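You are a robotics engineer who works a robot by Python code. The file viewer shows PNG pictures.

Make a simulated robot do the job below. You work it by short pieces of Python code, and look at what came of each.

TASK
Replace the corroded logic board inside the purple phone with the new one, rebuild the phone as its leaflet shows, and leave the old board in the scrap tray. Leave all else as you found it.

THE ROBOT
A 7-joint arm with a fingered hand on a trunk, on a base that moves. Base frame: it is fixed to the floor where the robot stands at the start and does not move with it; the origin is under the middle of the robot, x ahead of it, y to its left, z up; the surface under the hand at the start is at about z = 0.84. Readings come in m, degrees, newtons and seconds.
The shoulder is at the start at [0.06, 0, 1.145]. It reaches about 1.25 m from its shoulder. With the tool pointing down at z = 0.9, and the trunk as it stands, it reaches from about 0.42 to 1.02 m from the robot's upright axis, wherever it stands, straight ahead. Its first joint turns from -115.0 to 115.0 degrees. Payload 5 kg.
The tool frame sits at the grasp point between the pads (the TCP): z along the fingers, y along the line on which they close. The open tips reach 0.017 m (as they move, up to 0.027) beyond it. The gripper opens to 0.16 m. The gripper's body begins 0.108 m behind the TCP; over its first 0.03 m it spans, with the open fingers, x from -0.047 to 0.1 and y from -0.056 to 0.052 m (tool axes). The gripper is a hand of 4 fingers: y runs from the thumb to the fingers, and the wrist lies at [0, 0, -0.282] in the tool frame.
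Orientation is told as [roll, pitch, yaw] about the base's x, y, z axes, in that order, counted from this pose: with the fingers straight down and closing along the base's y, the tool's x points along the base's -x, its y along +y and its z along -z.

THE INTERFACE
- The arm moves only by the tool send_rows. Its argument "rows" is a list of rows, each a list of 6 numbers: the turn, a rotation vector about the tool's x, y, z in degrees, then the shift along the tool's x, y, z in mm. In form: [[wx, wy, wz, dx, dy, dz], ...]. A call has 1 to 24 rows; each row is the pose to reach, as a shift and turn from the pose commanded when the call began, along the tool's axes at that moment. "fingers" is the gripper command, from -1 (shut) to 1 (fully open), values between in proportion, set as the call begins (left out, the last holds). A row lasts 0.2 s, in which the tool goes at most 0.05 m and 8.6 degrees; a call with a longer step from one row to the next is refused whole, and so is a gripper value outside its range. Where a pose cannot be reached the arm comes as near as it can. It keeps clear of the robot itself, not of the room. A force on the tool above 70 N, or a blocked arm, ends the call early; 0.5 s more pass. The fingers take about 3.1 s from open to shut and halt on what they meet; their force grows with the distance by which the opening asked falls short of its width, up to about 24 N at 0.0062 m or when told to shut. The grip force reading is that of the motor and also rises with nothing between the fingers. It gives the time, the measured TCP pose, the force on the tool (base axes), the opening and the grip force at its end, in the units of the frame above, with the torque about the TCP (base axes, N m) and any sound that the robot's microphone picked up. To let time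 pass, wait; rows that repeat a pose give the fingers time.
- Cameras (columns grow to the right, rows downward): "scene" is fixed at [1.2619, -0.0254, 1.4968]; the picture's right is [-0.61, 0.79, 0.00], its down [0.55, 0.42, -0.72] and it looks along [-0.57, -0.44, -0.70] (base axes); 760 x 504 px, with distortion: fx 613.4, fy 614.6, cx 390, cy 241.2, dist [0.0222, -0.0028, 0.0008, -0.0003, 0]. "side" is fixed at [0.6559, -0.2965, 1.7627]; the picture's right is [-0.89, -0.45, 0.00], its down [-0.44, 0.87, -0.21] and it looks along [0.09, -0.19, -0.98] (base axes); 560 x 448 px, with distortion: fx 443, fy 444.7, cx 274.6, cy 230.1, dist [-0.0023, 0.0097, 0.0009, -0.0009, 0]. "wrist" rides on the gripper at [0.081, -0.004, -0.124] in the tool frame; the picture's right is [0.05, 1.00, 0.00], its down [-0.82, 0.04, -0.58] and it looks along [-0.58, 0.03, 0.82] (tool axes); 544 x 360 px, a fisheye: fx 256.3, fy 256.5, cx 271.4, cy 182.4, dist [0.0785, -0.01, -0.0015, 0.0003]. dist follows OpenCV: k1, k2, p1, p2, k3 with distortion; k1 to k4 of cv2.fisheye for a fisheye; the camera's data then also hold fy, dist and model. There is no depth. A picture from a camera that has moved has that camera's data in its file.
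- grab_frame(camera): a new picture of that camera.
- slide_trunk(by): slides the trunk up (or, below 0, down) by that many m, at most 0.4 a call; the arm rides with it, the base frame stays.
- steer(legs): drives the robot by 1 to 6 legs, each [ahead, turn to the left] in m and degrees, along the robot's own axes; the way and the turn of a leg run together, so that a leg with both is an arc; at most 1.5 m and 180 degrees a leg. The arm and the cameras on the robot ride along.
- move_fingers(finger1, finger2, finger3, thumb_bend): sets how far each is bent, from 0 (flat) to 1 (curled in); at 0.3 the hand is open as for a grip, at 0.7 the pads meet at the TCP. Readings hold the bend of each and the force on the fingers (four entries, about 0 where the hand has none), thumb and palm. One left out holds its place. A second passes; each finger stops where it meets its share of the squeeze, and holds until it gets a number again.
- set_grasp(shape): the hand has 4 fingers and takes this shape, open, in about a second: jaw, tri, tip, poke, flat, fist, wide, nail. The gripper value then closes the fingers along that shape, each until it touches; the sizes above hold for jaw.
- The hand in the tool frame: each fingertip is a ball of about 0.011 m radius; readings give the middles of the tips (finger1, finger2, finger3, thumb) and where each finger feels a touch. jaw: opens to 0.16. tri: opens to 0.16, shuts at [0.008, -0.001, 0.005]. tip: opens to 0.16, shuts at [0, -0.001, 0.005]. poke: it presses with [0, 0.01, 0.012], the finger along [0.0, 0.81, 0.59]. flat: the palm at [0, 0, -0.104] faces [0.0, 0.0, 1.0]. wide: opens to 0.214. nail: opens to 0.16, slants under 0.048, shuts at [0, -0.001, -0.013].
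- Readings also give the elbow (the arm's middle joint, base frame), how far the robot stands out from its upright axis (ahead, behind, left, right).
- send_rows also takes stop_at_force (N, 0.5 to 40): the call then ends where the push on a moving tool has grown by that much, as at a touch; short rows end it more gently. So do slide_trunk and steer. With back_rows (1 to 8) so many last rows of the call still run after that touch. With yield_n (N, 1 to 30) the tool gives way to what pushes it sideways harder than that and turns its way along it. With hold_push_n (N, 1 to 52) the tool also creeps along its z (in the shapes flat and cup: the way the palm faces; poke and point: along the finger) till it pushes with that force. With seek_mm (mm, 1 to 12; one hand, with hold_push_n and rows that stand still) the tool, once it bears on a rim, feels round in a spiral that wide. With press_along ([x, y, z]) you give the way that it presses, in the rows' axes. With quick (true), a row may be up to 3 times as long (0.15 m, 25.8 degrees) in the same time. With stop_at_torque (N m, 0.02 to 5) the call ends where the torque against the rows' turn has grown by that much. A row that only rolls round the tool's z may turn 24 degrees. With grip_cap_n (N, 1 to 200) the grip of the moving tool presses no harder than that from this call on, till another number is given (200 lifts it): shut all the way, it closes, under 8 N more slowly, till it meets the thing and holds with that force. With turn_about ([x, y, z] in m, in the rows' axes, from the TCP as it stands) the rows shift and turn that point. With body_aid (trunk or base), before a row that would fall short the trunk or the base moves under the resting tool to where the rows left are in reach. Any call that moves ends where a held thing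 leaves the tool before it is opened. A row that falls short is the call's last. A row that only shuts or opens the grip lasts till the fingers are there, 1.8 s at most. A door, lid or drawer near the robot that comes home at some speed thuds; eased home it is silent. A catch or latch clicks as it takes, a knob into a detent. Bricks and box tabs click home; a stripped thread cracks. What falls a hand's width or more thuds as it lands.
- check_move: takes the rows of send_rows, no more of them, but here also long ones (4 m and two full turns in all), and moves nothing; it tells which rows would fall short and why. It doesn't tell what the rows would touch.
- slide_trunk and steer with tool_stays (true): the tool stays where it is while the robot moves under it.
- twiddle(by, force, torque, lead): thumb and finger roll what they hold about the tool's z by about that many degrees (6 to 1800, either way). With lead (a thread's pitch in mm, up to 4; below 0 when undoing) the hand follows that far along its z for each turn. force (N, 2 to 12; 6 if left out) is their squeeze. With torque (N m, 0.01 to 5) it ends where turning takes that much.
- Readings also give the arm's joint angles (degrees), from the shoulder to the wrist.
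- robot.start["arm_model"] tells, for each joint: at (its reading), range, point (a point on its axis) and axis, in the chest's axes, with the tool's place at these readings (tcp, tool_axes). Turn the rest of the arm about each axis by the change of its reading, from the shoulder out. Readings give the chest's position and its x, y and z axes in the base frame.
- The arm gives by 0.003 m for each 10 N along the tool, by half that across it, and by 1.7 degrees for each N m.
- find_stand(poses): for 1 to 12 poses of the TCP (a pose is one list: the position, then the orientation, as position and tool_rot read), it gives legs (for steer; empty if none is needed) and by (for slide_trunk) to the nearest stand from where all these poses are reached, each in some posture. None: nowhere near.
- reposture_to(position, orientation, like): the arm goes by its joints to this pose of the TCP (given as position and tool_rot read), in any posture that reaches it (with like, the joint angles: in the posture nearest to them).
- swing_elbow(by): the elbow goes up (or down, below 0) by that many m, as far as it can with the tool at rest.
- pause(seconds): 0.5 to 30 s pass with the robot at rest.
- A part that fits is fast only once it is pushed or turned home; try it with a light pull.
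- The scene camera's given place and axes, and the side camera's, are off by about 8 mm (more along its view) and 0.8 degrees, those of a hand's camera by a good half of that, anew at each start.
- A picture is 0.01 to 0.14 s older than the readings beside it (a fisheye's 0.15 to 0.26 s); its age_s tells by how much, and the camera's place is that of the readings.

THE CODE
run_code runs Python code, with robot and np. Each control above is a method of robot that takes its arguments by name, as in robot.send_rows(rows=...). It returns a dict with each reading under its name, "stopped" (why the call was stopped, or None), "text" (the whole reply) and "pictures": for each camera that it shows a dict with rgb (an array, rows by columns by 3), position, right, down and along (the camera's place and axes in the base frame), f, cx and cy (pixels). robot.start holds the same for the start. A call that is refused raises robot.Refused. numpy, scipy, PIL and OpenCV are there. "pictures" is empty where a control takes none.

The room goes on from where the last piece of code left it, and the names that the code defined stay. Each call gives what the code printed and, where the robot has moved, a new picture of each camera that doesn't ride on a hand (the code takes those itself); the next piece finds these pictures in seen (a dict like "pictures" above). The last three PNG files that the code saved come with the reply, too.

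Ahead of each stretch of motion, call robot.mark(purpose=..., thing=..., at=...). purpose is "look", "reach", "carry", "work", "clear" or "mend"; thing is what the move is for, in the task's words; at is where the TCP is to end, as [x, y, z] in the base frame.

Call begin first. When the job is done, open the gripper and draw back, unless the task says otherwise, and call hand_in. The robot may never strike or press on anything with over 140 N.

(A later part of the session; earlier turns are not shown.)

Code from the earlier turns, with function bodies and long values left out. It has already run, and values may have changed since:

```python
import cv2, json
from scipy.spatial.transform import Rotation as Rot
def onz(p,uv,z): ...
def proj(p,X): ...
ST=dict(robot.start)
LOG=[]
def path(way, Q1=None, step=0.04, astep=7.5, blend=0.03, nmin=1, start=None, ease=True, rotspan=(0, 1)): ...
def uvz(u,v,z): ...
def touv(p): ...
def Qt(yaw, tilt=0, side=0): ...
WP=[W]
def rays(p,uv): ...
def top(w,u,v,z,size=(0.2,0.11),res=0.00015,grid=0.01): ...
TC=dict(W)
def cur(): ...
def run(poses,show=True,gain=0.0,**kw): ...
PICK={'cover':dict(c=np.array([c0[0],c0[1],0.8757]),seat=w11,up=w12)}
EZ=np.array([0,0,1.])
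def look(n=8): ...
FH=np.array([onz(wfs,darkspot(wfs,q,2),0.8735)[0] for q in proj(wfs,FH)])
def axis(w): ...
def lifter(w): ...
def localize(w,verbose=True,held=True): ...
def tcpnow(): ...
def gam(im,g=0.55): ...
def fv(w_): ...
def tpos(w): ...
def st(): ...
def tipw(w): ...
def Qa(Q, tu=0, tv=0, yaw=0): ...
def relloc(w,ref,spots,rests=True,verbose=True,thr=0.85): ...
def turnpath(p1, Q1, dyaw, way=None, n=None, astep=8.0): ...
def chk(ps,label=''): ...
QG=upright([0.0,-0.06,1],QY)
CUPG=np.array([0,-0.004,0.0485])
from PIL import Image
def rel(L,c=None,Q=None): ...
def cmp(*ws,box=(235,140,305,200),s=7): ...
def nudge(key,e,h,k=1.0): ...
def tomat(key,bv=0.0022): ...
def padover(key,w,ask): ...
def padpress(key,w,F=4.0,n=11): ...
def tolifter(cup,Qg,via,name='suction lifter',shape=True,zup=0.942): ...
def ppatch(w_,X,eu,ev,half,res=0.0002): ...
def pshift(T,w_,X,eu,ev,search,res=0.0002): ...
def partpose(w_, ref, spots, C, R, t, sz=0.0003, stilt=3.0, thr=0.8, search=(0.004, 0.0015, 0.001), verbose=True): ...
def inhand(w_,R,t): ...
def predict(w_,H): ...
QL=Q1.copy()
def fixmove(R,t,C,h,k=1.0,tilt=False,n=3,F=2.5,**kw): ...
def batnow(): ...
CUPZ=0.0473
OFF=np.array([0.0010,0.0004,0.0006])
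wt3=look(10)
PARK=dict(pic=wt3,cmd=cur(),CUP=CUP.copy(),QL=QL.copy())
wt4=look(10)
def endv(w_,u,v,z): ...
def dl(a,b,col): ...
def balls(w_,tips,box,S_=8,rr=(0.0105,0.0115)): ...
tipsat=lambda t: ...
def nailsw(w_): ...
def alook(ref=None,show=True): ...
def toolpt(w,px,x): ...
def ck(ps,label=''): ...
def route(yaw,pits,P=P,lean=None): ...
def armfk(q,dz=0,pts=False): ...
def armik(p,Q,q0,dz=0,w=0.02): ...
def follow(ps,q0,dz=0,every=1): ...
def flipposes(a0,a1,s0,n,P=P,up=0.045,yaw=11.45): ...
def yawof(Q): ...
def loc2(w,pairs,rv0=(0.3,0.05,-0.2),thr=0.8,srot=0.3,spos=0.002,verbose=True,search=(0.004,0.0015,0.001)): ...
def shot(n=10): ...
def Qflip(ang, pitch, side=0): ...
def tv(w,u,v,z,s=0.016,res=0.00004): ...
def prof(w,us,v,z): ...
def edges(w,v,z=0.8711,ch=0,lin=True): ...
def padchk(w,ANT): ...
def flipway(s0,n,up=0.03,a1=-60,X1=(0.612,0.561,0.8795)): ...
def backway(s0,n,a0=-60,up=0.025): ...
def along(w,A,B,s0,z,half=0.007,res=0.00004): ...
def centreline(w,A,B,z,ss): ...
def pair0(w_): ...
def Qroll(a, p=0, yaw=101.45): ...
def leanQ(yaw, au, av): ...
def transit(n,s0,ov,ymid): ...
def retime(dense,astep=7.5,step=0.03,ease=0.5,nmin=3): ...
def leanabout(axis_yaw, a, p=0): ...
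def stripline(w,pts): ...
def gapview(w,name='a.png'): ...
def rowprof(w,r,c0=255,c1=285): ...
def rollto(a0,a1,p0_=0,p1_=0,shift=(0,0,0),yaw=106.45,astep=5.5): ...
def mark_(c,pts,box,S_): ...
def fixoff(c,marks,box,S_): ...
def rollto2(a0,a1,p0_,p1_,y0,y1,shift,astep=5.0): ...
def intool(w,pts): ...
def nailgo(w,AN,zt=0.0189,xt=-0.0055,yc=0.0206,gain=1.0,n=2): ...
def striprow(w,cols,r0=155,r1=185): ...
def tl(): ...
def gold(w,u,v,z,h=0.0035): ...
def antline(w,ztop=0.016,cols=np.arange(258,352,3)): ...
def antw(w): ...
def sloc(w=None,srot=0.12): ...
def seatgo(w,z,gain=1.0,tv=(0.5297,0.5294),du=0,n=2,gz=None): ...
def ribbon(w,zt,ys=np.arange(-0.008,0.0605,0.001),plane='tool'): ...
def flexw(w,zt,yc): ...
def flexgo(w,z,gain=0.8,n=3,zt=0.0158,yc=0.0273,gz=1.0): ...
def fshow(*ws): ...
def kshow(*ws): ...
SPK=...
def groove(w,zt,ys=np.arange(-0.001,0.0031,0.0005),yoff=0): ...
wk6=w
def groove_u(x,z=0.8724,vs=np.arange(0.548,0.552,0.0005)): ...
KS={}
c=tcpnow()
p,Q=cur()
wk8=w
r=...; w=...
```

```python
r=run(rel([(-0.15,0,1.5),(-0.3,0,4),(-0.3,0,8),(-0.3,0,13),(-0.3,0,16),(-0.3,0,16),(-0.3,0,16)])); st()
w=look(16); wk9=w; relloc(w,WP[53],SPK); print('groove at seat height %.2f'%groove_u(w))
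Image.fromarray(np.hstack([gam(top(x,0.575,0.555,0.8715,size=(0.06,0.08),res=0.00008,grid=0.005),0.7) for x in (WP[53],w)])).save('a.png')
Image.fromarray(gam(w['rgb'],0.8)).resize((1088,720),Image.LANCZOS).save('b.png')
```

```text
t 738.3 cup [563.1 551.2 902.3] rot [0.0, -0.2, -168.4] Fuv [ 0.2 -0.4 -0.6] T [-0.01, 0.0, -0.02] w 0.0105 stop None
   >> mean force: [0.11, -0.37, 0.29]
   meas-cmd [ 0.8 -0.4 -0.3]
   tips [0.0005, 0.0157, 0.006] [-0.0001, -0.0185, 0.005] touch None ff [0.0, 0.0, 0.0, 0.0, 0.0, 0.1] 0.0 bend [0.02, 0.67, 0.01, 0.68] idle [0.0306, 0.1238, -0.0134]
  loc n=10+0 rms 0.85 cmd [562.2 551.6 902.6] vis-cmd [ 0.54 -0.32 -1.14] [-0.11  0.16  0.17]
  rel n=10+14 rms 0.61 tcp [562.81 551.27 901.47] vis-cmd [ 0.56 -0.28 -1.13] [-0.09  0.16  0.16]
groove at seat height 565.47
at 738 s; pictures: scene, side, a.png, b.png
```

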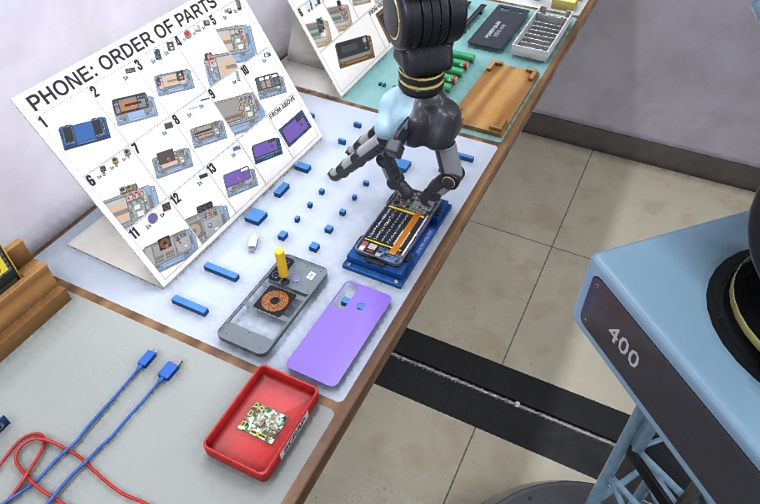

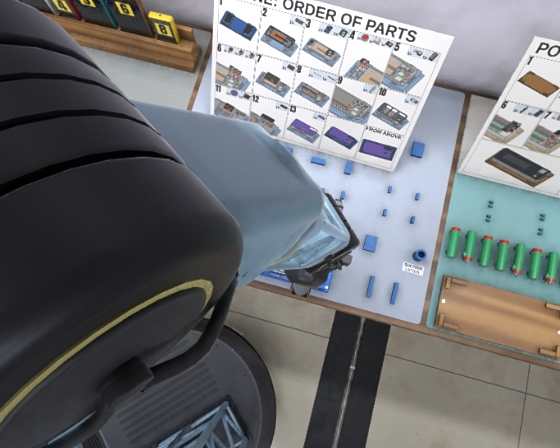

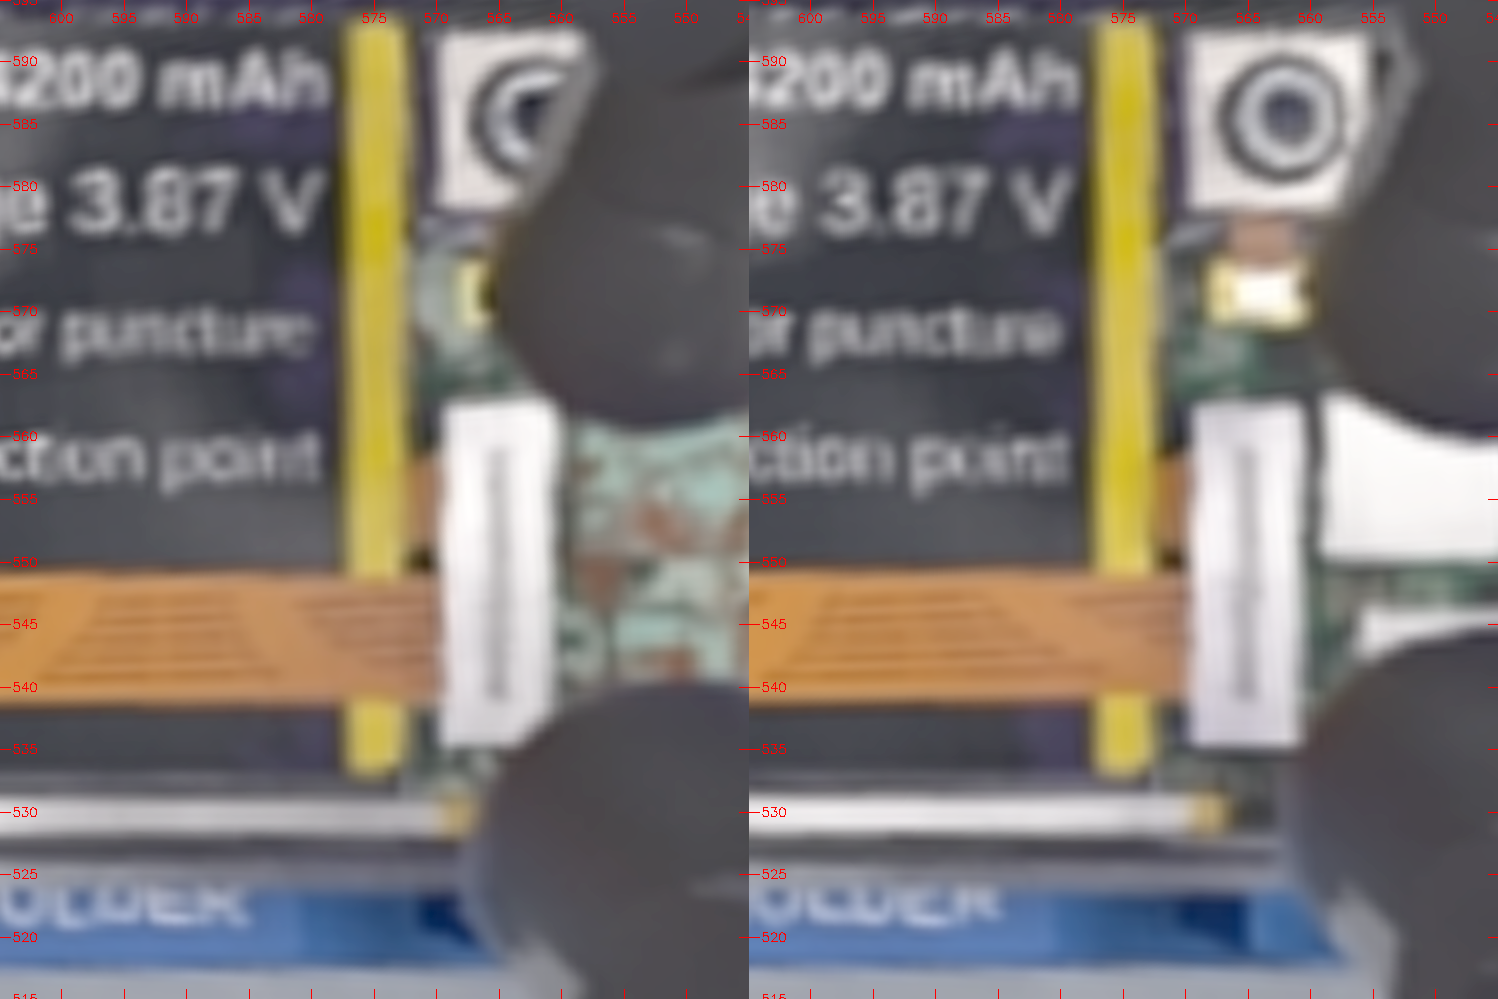

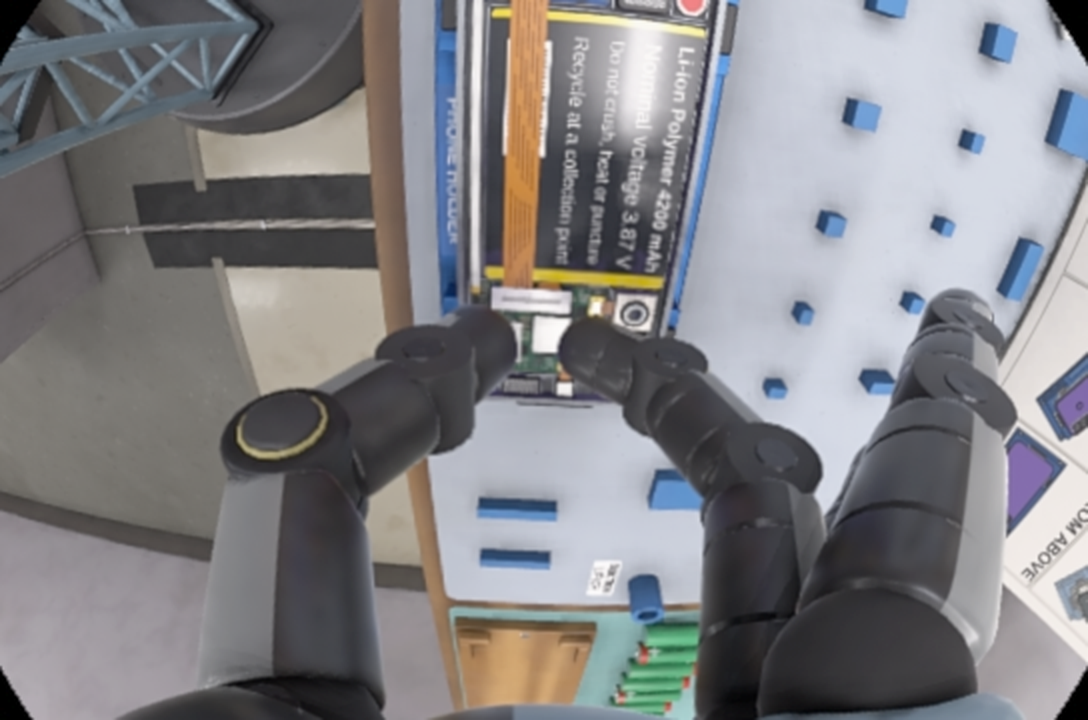

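```python
print('PARK',PARK if not isinstance(PARK,dict) else {k:(v if not isinstance(v,dict) else 'pic') for k,v in PARK.items()})
print('CUPG',CUPG,'QG',Rot.from_matrix(QG@Qt(101.45).T).as_rotvec(degrees=True),'QL',yawof(QL),'OFF',OFF,'CUPZ',CUPZ); print('FH',FH)
for nm in ('frame','cover'):
    for k,v in PICK[nm].items():
        if isinstance(v,dict):
            i=[i for i,x in enumerate(WP) if x is v]; print(nm,k,i,(tpos(v)*1000).round(1),round(yawof(v['tcp'][1]),1),'cup',(v.get('cup',np.zeros(3))*1000).round(1))
        else: print(nm,k,v)
for nm in ('wt3','wt4','wr0'): x=globals()[nm]; print(nm,[i for i,y in enumerate(WP) if y is x],(tpos(x)*1000).round(1),round(yawof(x['tcp'][1]),1))
for i in range(277,285):
    l=LOG[i]; print(i,l['clock'],(touv(np.array(l['position']))*1000).round(1),l['tool_rot'],'F',touv(np.array(l['force'])).round(1),'w',l['width'],'touch',l.get('touch'))
```

```text
PARK {'pic': 'pic', 'cmd': (array([ 0.8852, -0.4965,  0.9036]), array([[ 0.1982, -0.9754, -0.0969],
       [-0.9801, -0.1979, -0.0128],
       [-0.0067,  0.0975, -0.9952]])), 'CUP': array([-0.0026, -0.0037,  0.0473]), 'QL': array([[ 0.1982, -0.9754, -0.0969],
       [-0.9801, -0.1979, -0.0128],
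       [-0.0067,  0.0975, -0.9952]])}
CUPG [ 0.     -0.004   0.0485] QG [-0.6816  3.3653 -0.    ] QL 101.43115033817743 OFF [ 0.0028 -0.0001  0.0011] CUPZ 0.0473
FH [[ 0.628  -0.4388  0.8735]
 [ 0.6238 -0.4172  0.8735]
 [ 0.6625 -0.4071  0.8735]
 [ 0.7792 -0.4408  0.8735]
 [ 0.769  -0.3898  0.8735]
 [ 0.7606 -0.4181  0.8735]]
frame c [0.568  0.5675 0.8746]
frame seat [30] [565.  567.5 921.1] -78.6 cup [566.6 567.8 872.5]
frame up [31] [565.3 566.9 926.8] -78.6 cup [566.7 567.4 878.2]
frame hang [34] [562.6 566.5 936.2] -78.7 cup [567.1 567.  887.7]
frame lean -2
frame rest [0.7731 0.6607 0.856 ]
frame restpic [36] [767.9 660.3 904.2] -78.6 cup [769.9 660.2 855.8]
frame left [37] [780.5 660.1 909.9] -78.2 cup [769.4 659.9 862.2]
cover c [0.6036 0.5591 0.8757]
cover seat [11] [601.6 558.5 924.6] -78.6 cup [602.7 560.1 876. ]
cover up [12] [601.2 558.4 932.2] -78.6 cup [601.9 560.2 883.5]
cover rest [0.8078 0.5475 0.8524]
cover restpic [14] [805.1 547.9 900.6] -78.6 cup [805.6 549.7 852. ]
wt3 [227] [771.2 663.3 904.4] 101.4
wt4 [228] [770.2 662.9 938.3] 101.4
wr0 [215] [820.9 763.8 943.6] 101.4
277 560.1 [616.  564.4 919. ] [3.2, -0.3, 97.5] F [ 0.  -0.7 -2.9] w 0.0086 touch [None, [0.0001, 0.0043, 0.0046], None, [0.0007, -0.0073, 0.0037]]
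278 561.9 [626.9 562.  917.9] [18.2, 0.9, 97.3] F [0.2 0.  3.8] w 0.0087 touch [None, [0.0002, 0.0065, 0.005], None, [0.0001, -0.0069, 0.0039]]
279 562.8 [626.6 565.1 923.3] [18.3, 0.8, 97.2] F [0.6 0.2 0.5] w 0.0087 touch [None, [-0.0001, 0.0059, 0.0046], None, [-0.0007, -0.0066, 0.0045]]
280 565.4 [771.2 661.2 908.7] [5.3, -0.6, 101.3] F [1.  0.2 0.4] w 0.0087 touch [None, [0.0, 0.0056, 0.0042], None, [0.0006, -0.0075, 0.0039]]
281 567.5 [771.4 661.3 903.6] [5.3, -0.6, 101.3] F [1.2 0.7 1.2] w 0.0087 touch [None, [-0.0004, 0.0062, 0.0045], None, [0.0001, -0.0065, 0.0047]]
282 568.7 [770.3 661.1 903.2] [5.3, -0.6, 101.3] F [-0.4 -0.1  0.4] w 0.0087 touch [None, [0.0004, 0.0061, 0.0048], None, [-0.0001, -0.0057, 0.0039]]
283 571.6 [770.5 661.4 937.7] [5.4, -0.5, 101.3] F [-0.4  0.2  0.9] w 0.0325 touch None
284 572.8 [770.7 661.6 937.6] [5.4, -0.6, 101.3] F [-0.2  1.  -0.7] w 0.1376 touch None
at 738 s; pictures: none, as the robot has not moved
```

```python
FR=PICK['frame']
ims=[gam(x['rgb'],0.75) for x in (WP[28],FR['seat'],FR['hang'],FR['left'],wt3,wt4)]
Image.fromarray(np.vstack([np.hstack(ims[:2]),np.hstack(ims[2:4]),np.hstack(ims[4:])])).resize((1500,1489),Image.LANCZOS).save('a.png')
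for i in list(range(4,16))+list(range(24,39)): x=WP[i]; print(i,(touv(x['tcp'][0])*1000).round(1),(tpos(x)*1000).round(2), round(yawof(x['tcp'][1]),1),(x.get('cup',np.zeros(3))*1000).round(1))
print((np.array([touv(a) for a in FH])*1000).round(1))
for i in range(26,42):
    l=LOG[i]; print(i,l['clock'],(touv(np.array(l['position']))*1000).round(1),l['tool_rot'],'F',touv(np.array(l['force'])).round(1),'T',l['ft_torque'],'w',l['width'])
```

```text
4 [600.9 575.5 980.5] [601.2  575.82 981.12] -77.8 [0. 0. 0.]
5 [341.4 633.2 956.9] [341.55 633.21 956.02] -78.2 [0. 0. 0.]
6 [339.9 635.8 890.5] [339.94 635.65 892.62] -78.8 [0. 0. 0.]
7 [340.4 634.5 892.7] [339.64 634.91 891.75] -78.9 [0. 0. 0.]
8 [339.2 634.5 935.9] [339.42 634.57 935.19] -78.9 [338.9 634.7 886.9]
9 [601.5 558.2 929.9] [601.61 557.05 929.39] -78.5 [603.  559.1 880.8]
10 [602.3 557.7 923.9] [601.33 558.37 923.85] -78.3 [602.8 560.4 875.3]
11 [602.5 557.7 925.9] [601.58 558.46 924.59] -78.6 [602.7 560.1 876. ]
12 [602.5 557.7 933.9] [601.15 558.42 932.19] -78.6 [601.9 560.2 883.5]
13 [806.6 546.2 907. ] [805.27 547.95 906.66] -78.6 [805.7 549.8 858.1]
14 [806.6 546.2 900.4] [805.06 547.86 900.58] -78.6 [805.6 549.7 852. ]
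15 [806.6 546.2 903.4] [804.79 546.88 901.76] -78.6 [805.2 548.8 853.2]
24 [566.2 566.8 924.2] [564.96 566.31 925.35] -78.6 [567.3 568.8 876.8]
25 [566.2 566.8 924. ] [564.4  567.16 924.41] -78.6 [567.3 570.6 875.9]
26 [566.2 566.8 925.5] [564.16 566.91 925.41] -78.6 [565.3 570.1 876.8]
27 [566.9 563.7 922.6] [565.21 563.71 922.36] -78.6 [566.8 567.3 873.8]
28 [566.9 563.7 924.1] [564.34 564.12 922.92] -78.6 [566.1 567.3 874.4]
29 [566.9 566.2 922.6] [565.06 566.89 922.34] -78.6 [566.7 567.3 873.6]
30 [566.9 566.2 922.6] [565.05 567.5  921.15] -78.6 [566.6 567.8 872.5]
31 [566.9 566.2 926.6] [565.32 566.86 926.8 ] -78.6 [566.7 567.4 878.2]
32 [566.9 566.2 934.6] [566.2  567.1  933.72] -78.6 [567.4 567.5 885.1]
33 [560.3 566.2 924.5] [559.04 565.45 924.41] -78.8 [566.8 566.6 876.4]
34 [563.6 566.2 936.4] [562.62 566.55 936.23] -78.7 [567.1 567.  887.7]
35 [770.3 659.4 909.9] [768.43 660.58 909.1 ] -78.6 [770.3 660.6 860.9]
36 [770.3 659.4 903.9] [767.95 660.26 904.2 ] -78.6 [769.9 660.2 855.8]
37 [782.8 659.4 909.5] [780.49 660.11 909.91] -78.2 [769.4 659.9 862.2]
38 [560.9 590.7 934. ] [559.56 591.43 935.54] -78.6 [560.  591.1 886.9]
[[528.4 554.7 873.5]
 [528.6 532.7 873.5]
 [568.5 530.6 873.5]
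 [676.2 586.7 873.5]
 [676.3 534.7 873.5]
 [662.5 560.7 873.5]]
26 64.8 [565.2 566.1 925.1] [1.9, -1.3, -78.8] F [-0.6 -0.7  0.5] T [-0.01, 0.01, -0.03] w 0.0109
27 65.5 [564.5 563.7 924.7] [1.9, -1.4, -78.8] F [-0.6  0.4  0. ] T [-0.04, 0.04, 0.0] w 0.0094
28 67.2 [565.5 563.6 922.6] [1.9, -1.3, -78.8] F [ 0.3 -0.9  0.5] T [0.01, -0.01, 0.01] w 0.0095
29 68.0 [565.  562.3 923.3] [2.1, -1.2, -78.8] F [ 0.8 -0.3 -1.6] T [-0.01, -0.03, -0.06] w 0.0096
30 68.4 [565.  562.4 923. ] [2.0, -1.3, -78.8] F [ 0.2  0.5 -1.1] T [0.0, -0.02, -0.03] w 0.0094
31 70.3 [564.7 567.8 921.8] [2.0, -1.3, -78.8] F [-0.1  0.8  0.1] T [0.01, -0.02, 0.03] w 0.0178
32 72.2 [565.  568.2 921.3] [2.0, -1.3, -78.8] F [ 1.1  0.9 -0.3] T [0.0, 0.03, 0.03] w 0.0082
33 73.6 [565.4 565.3 926.3] [2.1, -1.4, -78.8] F [ 1.7  0.5 -0.8] T [0.02, -0.03, -0.01] w 0.0081
34 74.8 [565.3 566.8 935.4] [2.1, -1.4, -78.8] F [ 0.9  0.4 -0.8] T [-0.02, -0.07, 0.0] w 0.0081
35 76.5 [559.2 566.7 925.1] [10.2, -1.5, -79.1] F [-0.8 -0.3  0.3] T [0.01, 0.03, 0.02] w 0.008
36 78.1 [561.4 566.6 936.4] [6.3, -1.7, -79.1] F [-0.1 -0.  -0.5] T [0.01, 0.02, 0.0] w 0.008
37 81.8 [769.1 658.8 907.7] [4.0, -1.4, -79.0] F [ 0.1 -0.2  0. ] T [0.01, 0.0, -0.01] w 0.0081
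38 83.7 [768.1 659.5 903.9] [4.0, -1.4, -79.0] F [0.1 0.1 0.7] T [-0.02, 0.01, -0.05] w 0.0082
39 85.4 [780.7 660.  903.3] [-10.8, -1.6, -78.5] F [ 0.6 -0.2  2.9] T [0.02, -0.08, -0.01] w 0.0082
40 86.3 [780.6 659.6 908.8] [-10.8, -1.6, -78.5] F [0.1 0.3 0.2] T [-0.02, -0.02, 0.0] w 0.0082
41 89.0 [559.7 590.7 935.6] [1.8, -1.4, -78.8] F [ 0.1 -0.2  0.4] T [-0.02, 0.02, -0.02] w 0.0082
at 738 s; pictures: a.png
```

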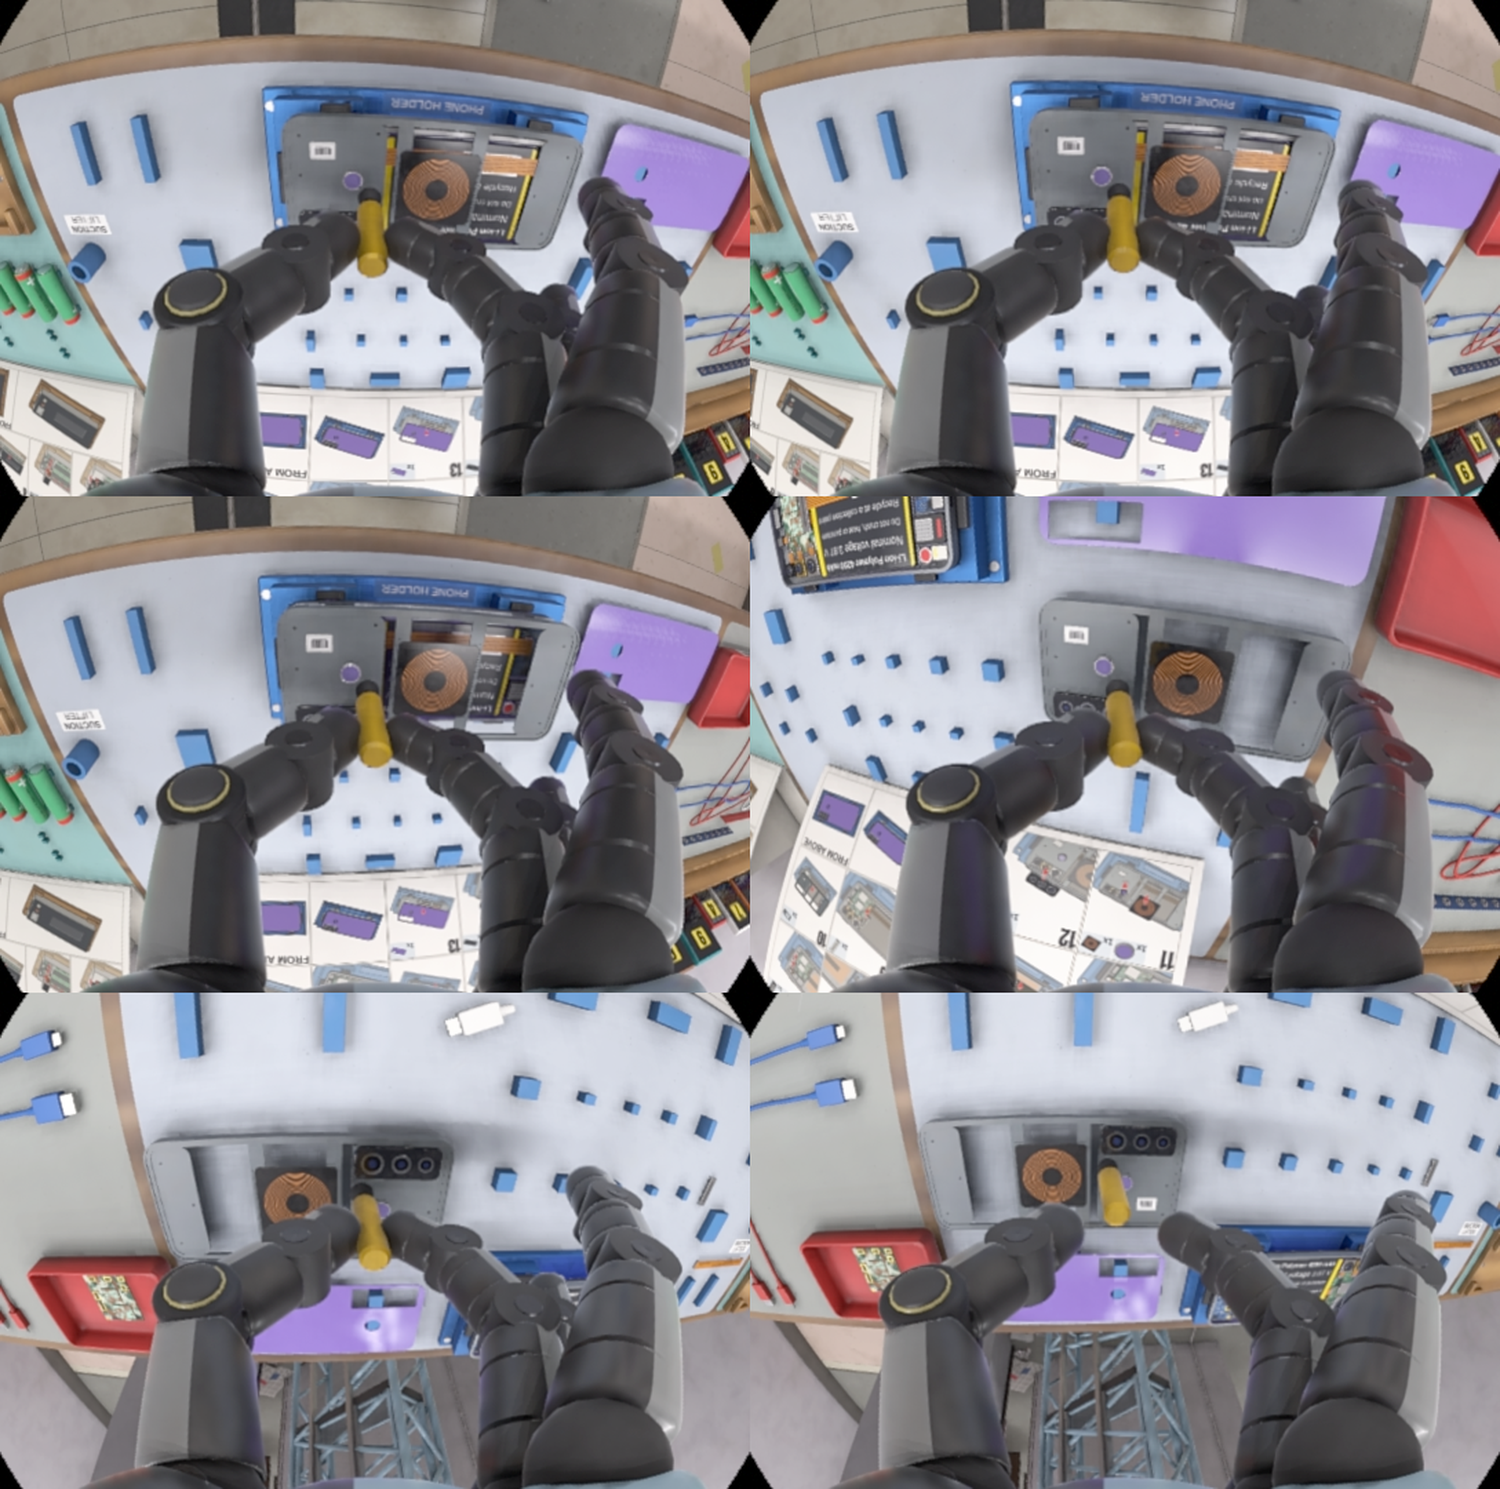

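```python
QG2=Rot.from_euler('z',180,degrees=True).as_matrix()@QG
cupL=(0.7705,0.660,0.8558)
g=uvz(*cupL)-QG2@CUPG; gu=touv(g); print(gu, yawof(QG2))
ps=path([uvz(0.58,0.562,0.935),uvz(gu[0]-0.01,gu[1]-0.005,0.945),uvz(gu[0],gu[1],0.940)],QG2,step=0.035,astep=7,blend=0.03,rotspan=(0.08,0.95)); print(len(ps))
test=ps[::2]+[(g,QG2),(g+EZ*0.035,QG2),(uvz(0.566,0.567,0.94),QG2),(uvz(0.566,0.567,0.921),QG2),(uvz(0.578,0.567,0.921),Qa(QG2,tu=-15)),(uvz(0.805,0.549,0.93),QG2),(uvz(0.805,0.549,0.90),QG2),(uvz(0.602,0.56,0.93),QG2),(uvz(0.34,0.635,0.93),QG2),(uvz(0.34,0.635,0.892),QG2)]
r=chk(test); print(r['text'][:600]); print(ST['joint angles']); print([l['joint angles'] for l in LOG[-18:-16]]); print([j['range'] for j in robot.start['arm_model']['joints']] if 'joints' in robot.start['arm_model'] else robot.start['arm_model'])
```

```text
[0.7716 0.66   0.9045] -78.55000000000001
24
 every row is in reach
every row is in reach
fingertips at the last pose, as now bent (base frame): [[0.573, -0.502, 0.913], [0.476, -0.552, 0.888], [0.587, -0.56, 0.915], [0.441, -0.559, 0.887]]
[75.3, 41.0, -5.4, 123.4, 12.1, 15.9, -45.3]
[[85.1, 40.5, 7.8, 126.2, -22.6, 14.0, -101.7], [84.5, 41.6, 7.3, 126.1, -22.8, 13.2, -101.4]]
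{'at': [70.59, 23.19, 29.25, 112.15, -16.13, 47.96, -122.48], 'range': [[-112.0, 112.0], [-18.0, 155.0], [-147.0, 147.0], [2.0, 147.0], [-164.0, 164.0], [-115.0, 115.0], [-172.0, 172.0]], 'point': [[0.0665, 0.0185, -0.1041], [0.0671, 0.0203, -0.0041], [0.0876, -0.0328, 0.1344], [0.1666, -0.1828, 0.443], [0.2754, -0.269, 0.377], [0.4697, -0.4012, 0.1699], [0.4691, -0.4036, 0.0999]], 'axis': [[-0.0062, -0.0178, -0.9998], [0.9431, 0.3322, -0.0118], [0.1366, -0.3549, 0.9249], [0.6748, 0.7169, 0.1755], [0.6203, -0.422, -0.6612], [0.5371, 0.8428, -0.034], [-0.0091, -0.0345, -0.9994]], 'slides': [False, False, False, False, False, False, False], 'tcp': [0.4671, -0.411, -0.1117], 'tool_axes': [[-1.0, 0.0004, 0.0091], [0.0001, 0.9994, -0.0345], [-0.0091, -0.0345, -0.9994]]}
at 738 s; pictures: scene, side
```

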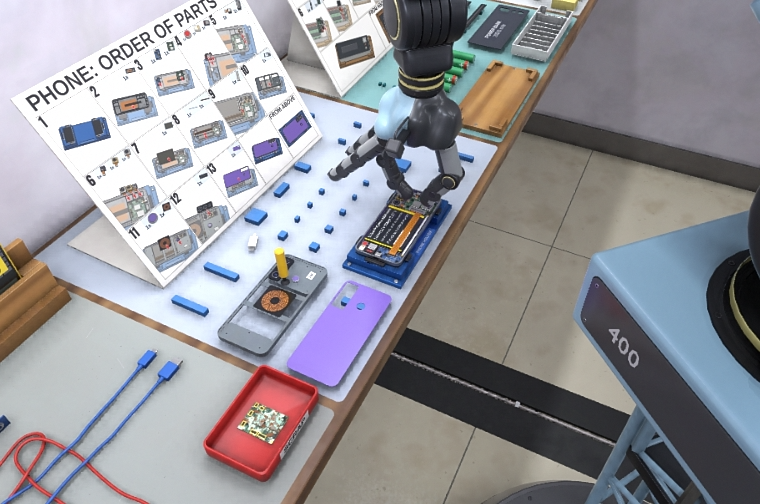

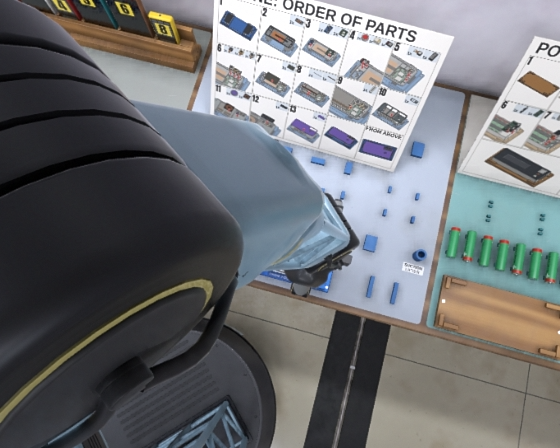

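```python
robot.mark(purpose='reach',thing='suction lifter',at=list(g))
tp=turnpath(uvz(gu[0]-0.0005,gu[1],0.938),QG2,281.45-(yawof(cur()[1])+360),way=[uvz(0.572,0.558,0.938),uvz(gu[0]-0.012,gu[1]-0.006,0.946)],n=15)
print([(touv(p)*1000).round(0).tolist() for p,_ in tp]); chk(tp)
r=run(tp+tp[-1:]*2,fingers=fv(0.024),grip_cap_n=200); st()
w=look(12); wm0=w
Image.fromarray(gam(w['rgb'],0.8)).resize((1088,720),Image.LANCZOS).save('b.png')
def liftpic(w,base,topz=0.914):
    im=np.array(Image.fromarray(gam(w['rgb'],0.7)).crop((225,100,315,210)).resize((630,770),Image.LANCZOS))
    for z,rr in ((base[2],0.006),(topz,0.0055)):
        t=np.linspace(0,2*np.pi,24); X=np.array([uvz(base[0]+rr*np.cos(a),base[1]+rr*np.sin(a),z) for a in t])
        for q in (proj(w,X)-[225,100]+0.5)*7: cv2.circle(im,tuple(q.astype(int)),2,(255,0,0),-1)
    return im
Image.fromarray(np.hstack([liftpic(wt4,cupL),liftpic(w,cupL)])).save('a.png')
```

```text
[[564.0, 553.0, 909.0], [566.0, 554.0, 918.0], [571.0, 557.0, 928.0], [583.0, 564.0, 936.0], [601.0, 573.0, 939.0], [622.0, 584.0, 940.0], [646.0, 596.0, 941.0], [670.0, 608.0, 942.0], [694.0, 620.0, 943.0], [715.0, 631.0, 944.0], [733.0, 640.0, 945.0], [747.0, 648.0, 945.0], [758.0, 653.0, 944.0], [766.0, 657.0, 942.0], [771.0, 660.0, 938.0]]
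 every row is in reach
t 742.1 cup [770.5 660.8 938.1] rot [3.3, -0.1, -78.4] Fuv [ 0.4 -0.4  0.3] T [0.05, 0.02, 0.02] w 0.0247 stop None
   >> mean force: [0.24, 0.19, 0.36]
   meas-cmd [-0.6  0.8  0.1]
   tips [-0.0007, 0.0222, 0.0063] [-0.0002, -0.0242, 0.0038] touch None ff [0.1, 0.0, 0.0, 0.0, 0.1, 0.0] 0.2 bend [0.02, 0.64, 0.01, 0.64] idle [0.0306, 0.1238, -0.0134]
  loc n=10+0 rms 0.50 cmd [771.1 660.  938. ] vis-cmd [0.25 0.75 0.16] [-0.05  0.18  0.29]
at 742 s; pictures: scene, side, b.png, a.png
```

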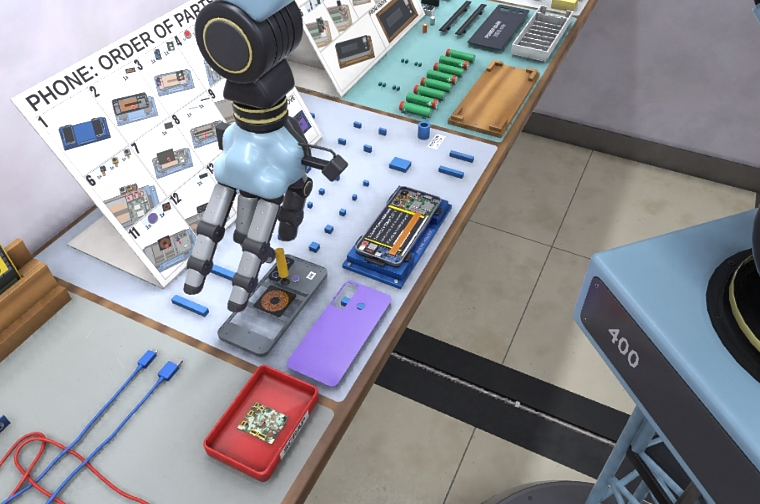

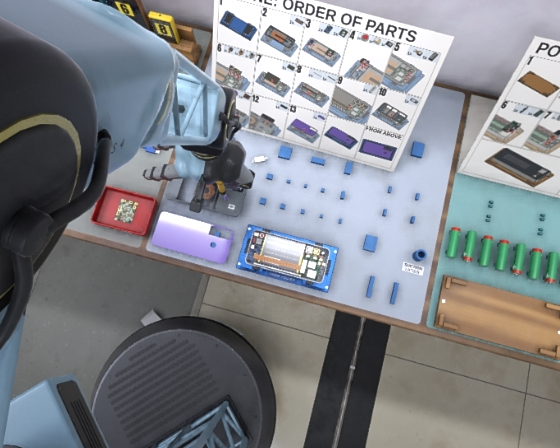

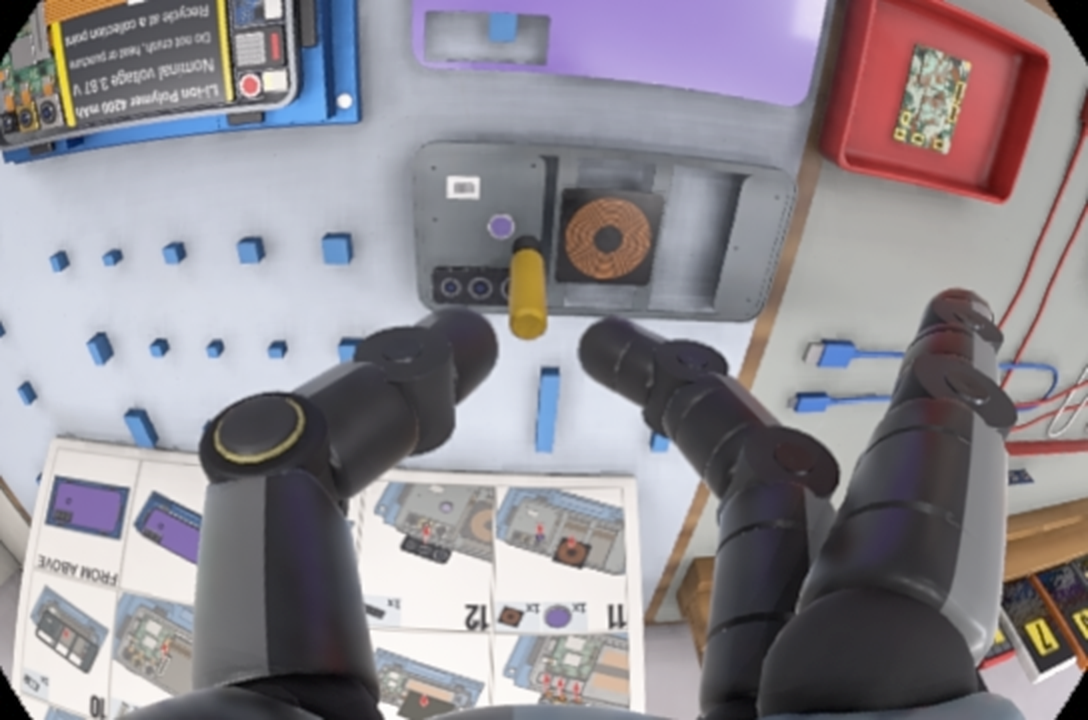

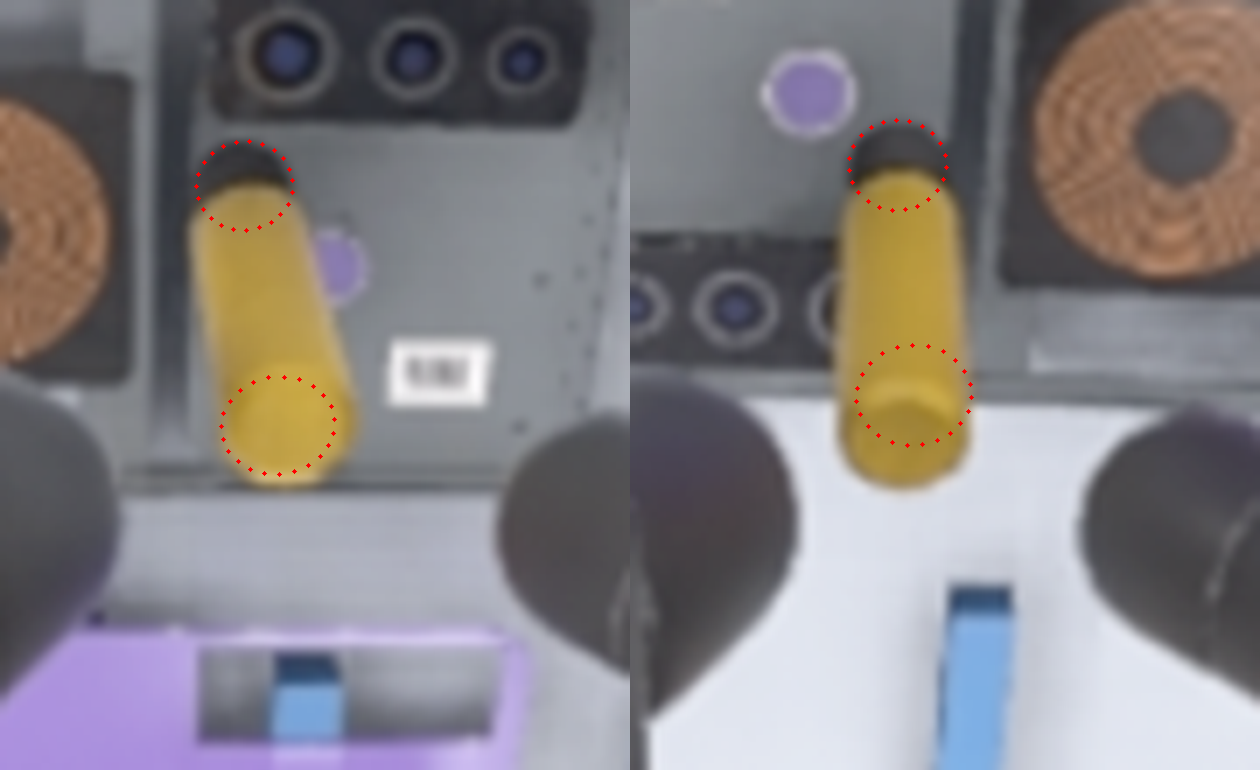

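```python
def tri2(L):
    A=np.zeros((3,3)); b=np.zeros(3)
    for w_,uv in L:
        d=rays(w_,np.array([uv],float))[0]; d=d/np.linalg.norm(d); M=np.eye(3)-np.outer(d,d); A+=M; b+=M@w_['position']
    return np.linalg.solve(A,b)
Xt=tri2([(wt4,(265.6,160.3)),(wm0,(263.6,161.0))]); Xb=tri2([(wt4,(259.5,126.2)),(wm0,(263.1,123.6))])
print((touv(Xt)*1000).round(1),(touv(Xb)*1000).round(1))
for x in (FR['seat'],FR['hang'],FR['restpic'],wt3): print(x.get('L'),x.get('cupt'))
```

```text
[769.7 662.  917.1] [770.7 660.2 856.4]
[268.5417 142.0494 270.4454 196.4375] [ 0.001  -0.0005  0.0485]
[267.5933 141.9375 271.7709 195.5625] [ 0.001  -0.0012  0.0485]
[267.3992 141.9375 271.3809 195.6919] [ 0.001  -0.0014  0.0485]
[263.9817 146.0204 270.8211 200.9375] [-0.0025 -0.0039  0.0473]
at 742 s; pictures: none, as the robot has not moved
```

```python
pv,Qv=wm0['vis']; tgt=uvz(0.7700,0.6615,0.8998)-Qv@np.array([0,-0.0009,0.0045]); d=touv(tgt-pv)*1000; print(touv(tgt),d)
r=run(rel([(d[0]*0.6,d[1]*0.6,-5),(d[0]*0.85,d[1]*0.85,-13),(d[0]*0.85,d[1]*0.85,-22),(d[0]*0.85,d[1]*0.85,-29)]+[(d[0]*0.85,d[1]*0.85,d[2])]*3),fingers=fv(0.02)); st()
w=look(12); wm1=w; L=lifter(w); print(L)
A_=touv(Xb); B_=touv(Xt); print(intool(w,[A_,A_+(B_-A_)*0.72,B_]))
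w['L']=L; w['cupt']=onz(TC,(L[0]-0.7,L[1]-1.35),(tpos(w)[2]-0.8558))[0]; print('cupt',w['cupt'],axis(w))
cmp(FR['restpic'],w,box=(235,130,305,215),s=8)
```

```text
[0.7706 0.6615 0.9043] [ -0.6923   0.7475 -33.8198]
t 743.7 cup [770.8 661.5 903.9] rot [3.3, -0.1, -78.5] Fuv [ 0.7 -0.2  0.2] T [0.01, -0.04, 0.0] w 0.0202 stop None
   >> mean force: [-0.24, 0.08, 0.27]
   meas-cmd [ 0.3  0.8 -0.3]
   tips [0.0003, 0.0204, 0.0062] [0.0006, -0.0223, 0.0045] touch None ff [0.1, 0.0, 0.1, 0.0, 0.0, 0.0] 0.0 bend [0.01, 0.65, 0.03, 0.65] idle [0.0292, 0.1253, -0.0147]
  loc n=8+0 rms 0.48 cmd [770.5 660.6 904.2] vis-cmd [0.07 1.41 0.5 ] [-0.    0.1   0.05]
[266.4617 141.1305 268.783  198.0625]
[array([ 1.87, -2.71, 48.23]), array([ 0.58, -0.86,  4.54]), array([  0.08,  -0.14, -12.45])]
cupt [ 0.001  -0.0022  0.0489] (array([-0.59,  3.14]), array([-0.0023,  0.0006, -0.0102]), array([ 0.0545, -0.0478,  0.9974]))
at 744 s; pictures: scene, side, a.png
```

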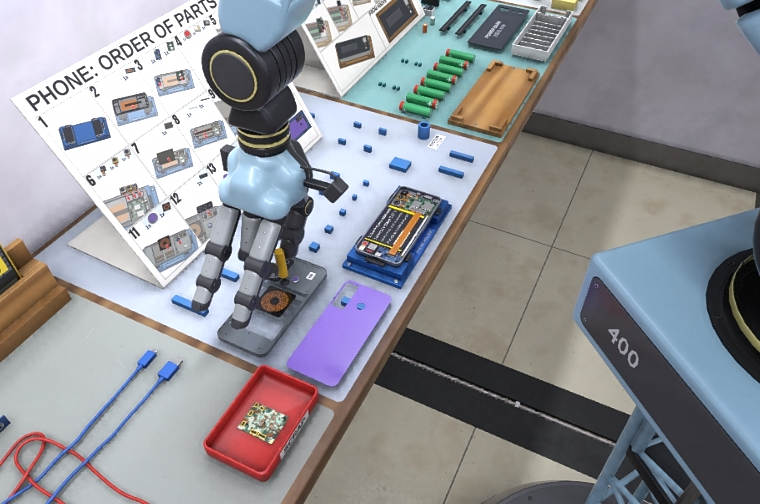

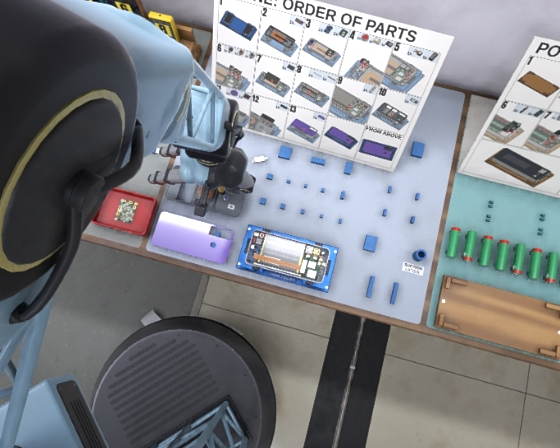

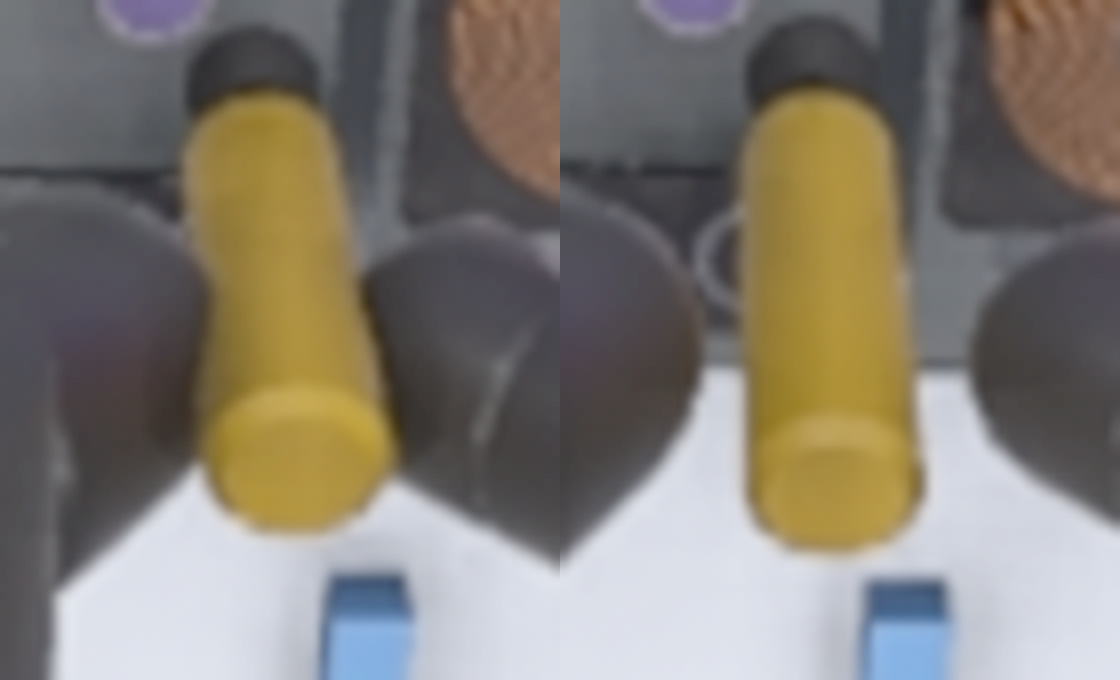

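```python
r=run(rel([(0,-0.5,0),(0,-0.5,0),(0,-0.5,0)])); w=look(8); print(lifter(w),intool(w,[A_+(B_-A_)*0.72]))
p,Q=cur(); r=run([(p,Q)]*4,fingers=-1,grip_cap_n=16); st()
HELD=True; CUPZ=0.0487
w=look(12); wm2=w; CUPZ=tpos(w)[2]-0.8558; localize(w); print(CUPZ,w['cupt'],axis(w))
cmp(FR['restpic'],wm1,w,box=(235,130,305,215),s=7)
```

```text
t 744.4 cup [770.8 661.4 904. ] rot [3.3, -0.1, -78.5] Fuv [-0.2  0.3  0.1] T [0.03, -0.01, 0.03] w 0.0202 stop None
   >> mean force: [-0.28, 0.22, 0.3]
   meas-cmd [ 0.3  1.3 -0.2]
  loc n=8+0 rms 0.44 cmd [770.5 660.1 904.2] vis-cmd [0.14 1.95 0.55] [-0.01  0.11  0.07]
[266.3354 141.0657 268.6974 198.0625] [array([ 0.62, -0.93,  4.59])]
t 746.3 cup [771.  660.5 903.8] rot [3.3, -0.1, -78.5] Fuv [ 0.1 -0.7  0.1] T [-0.03, 0.0, -0.03] w 0.0116 stop None
   >> mean force: [-0.11, 0.12, -0.01]
   meas-cmd [ 0.5  0.4 -0.4]
   tips [0.0006, 0.0127, 0.0055] [-0.0005, -0.0174, 0.0029] touch [None, [0.0002, 0.0065, 0.0046], None, [-0.0006, -0.0069, 0.0037]] ff [0.0, 12.8, 0.0, 0.0, 12.8, 0.1] 16.2 bend [0.22, 0.69, 0.18, 0.67] idle [0.0298, 0.1004, 0.002]
  loc n=8+0 rms 0.59 cmd [770.5 660.1 904.2] vis-cmd [-0.25  1.29 -0.23] [0.04 0.08 0.07] cup [770.5 661.  855.2] L [265.9 141.9 268.9 199.6]
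  loc n=8+0 rms 0.59 cmd [770.5 660.1 904.2] vis-cmd [-0.25  1.29 -0.23] [0.04 0.08 0.07] cup [770.5 660.8 855.7] L [265.9 141.9 268.9 199.6]
0.04814816631487484 [ 0.0006 -0.0026  0.0481] (array([0.03, 4.62]), array([-0.004 ,  0.0008, -0.0094]), array([ 0.0797, -0.0588,  0.9951]))
at 746 s; pictures: scene, side, a.png
```

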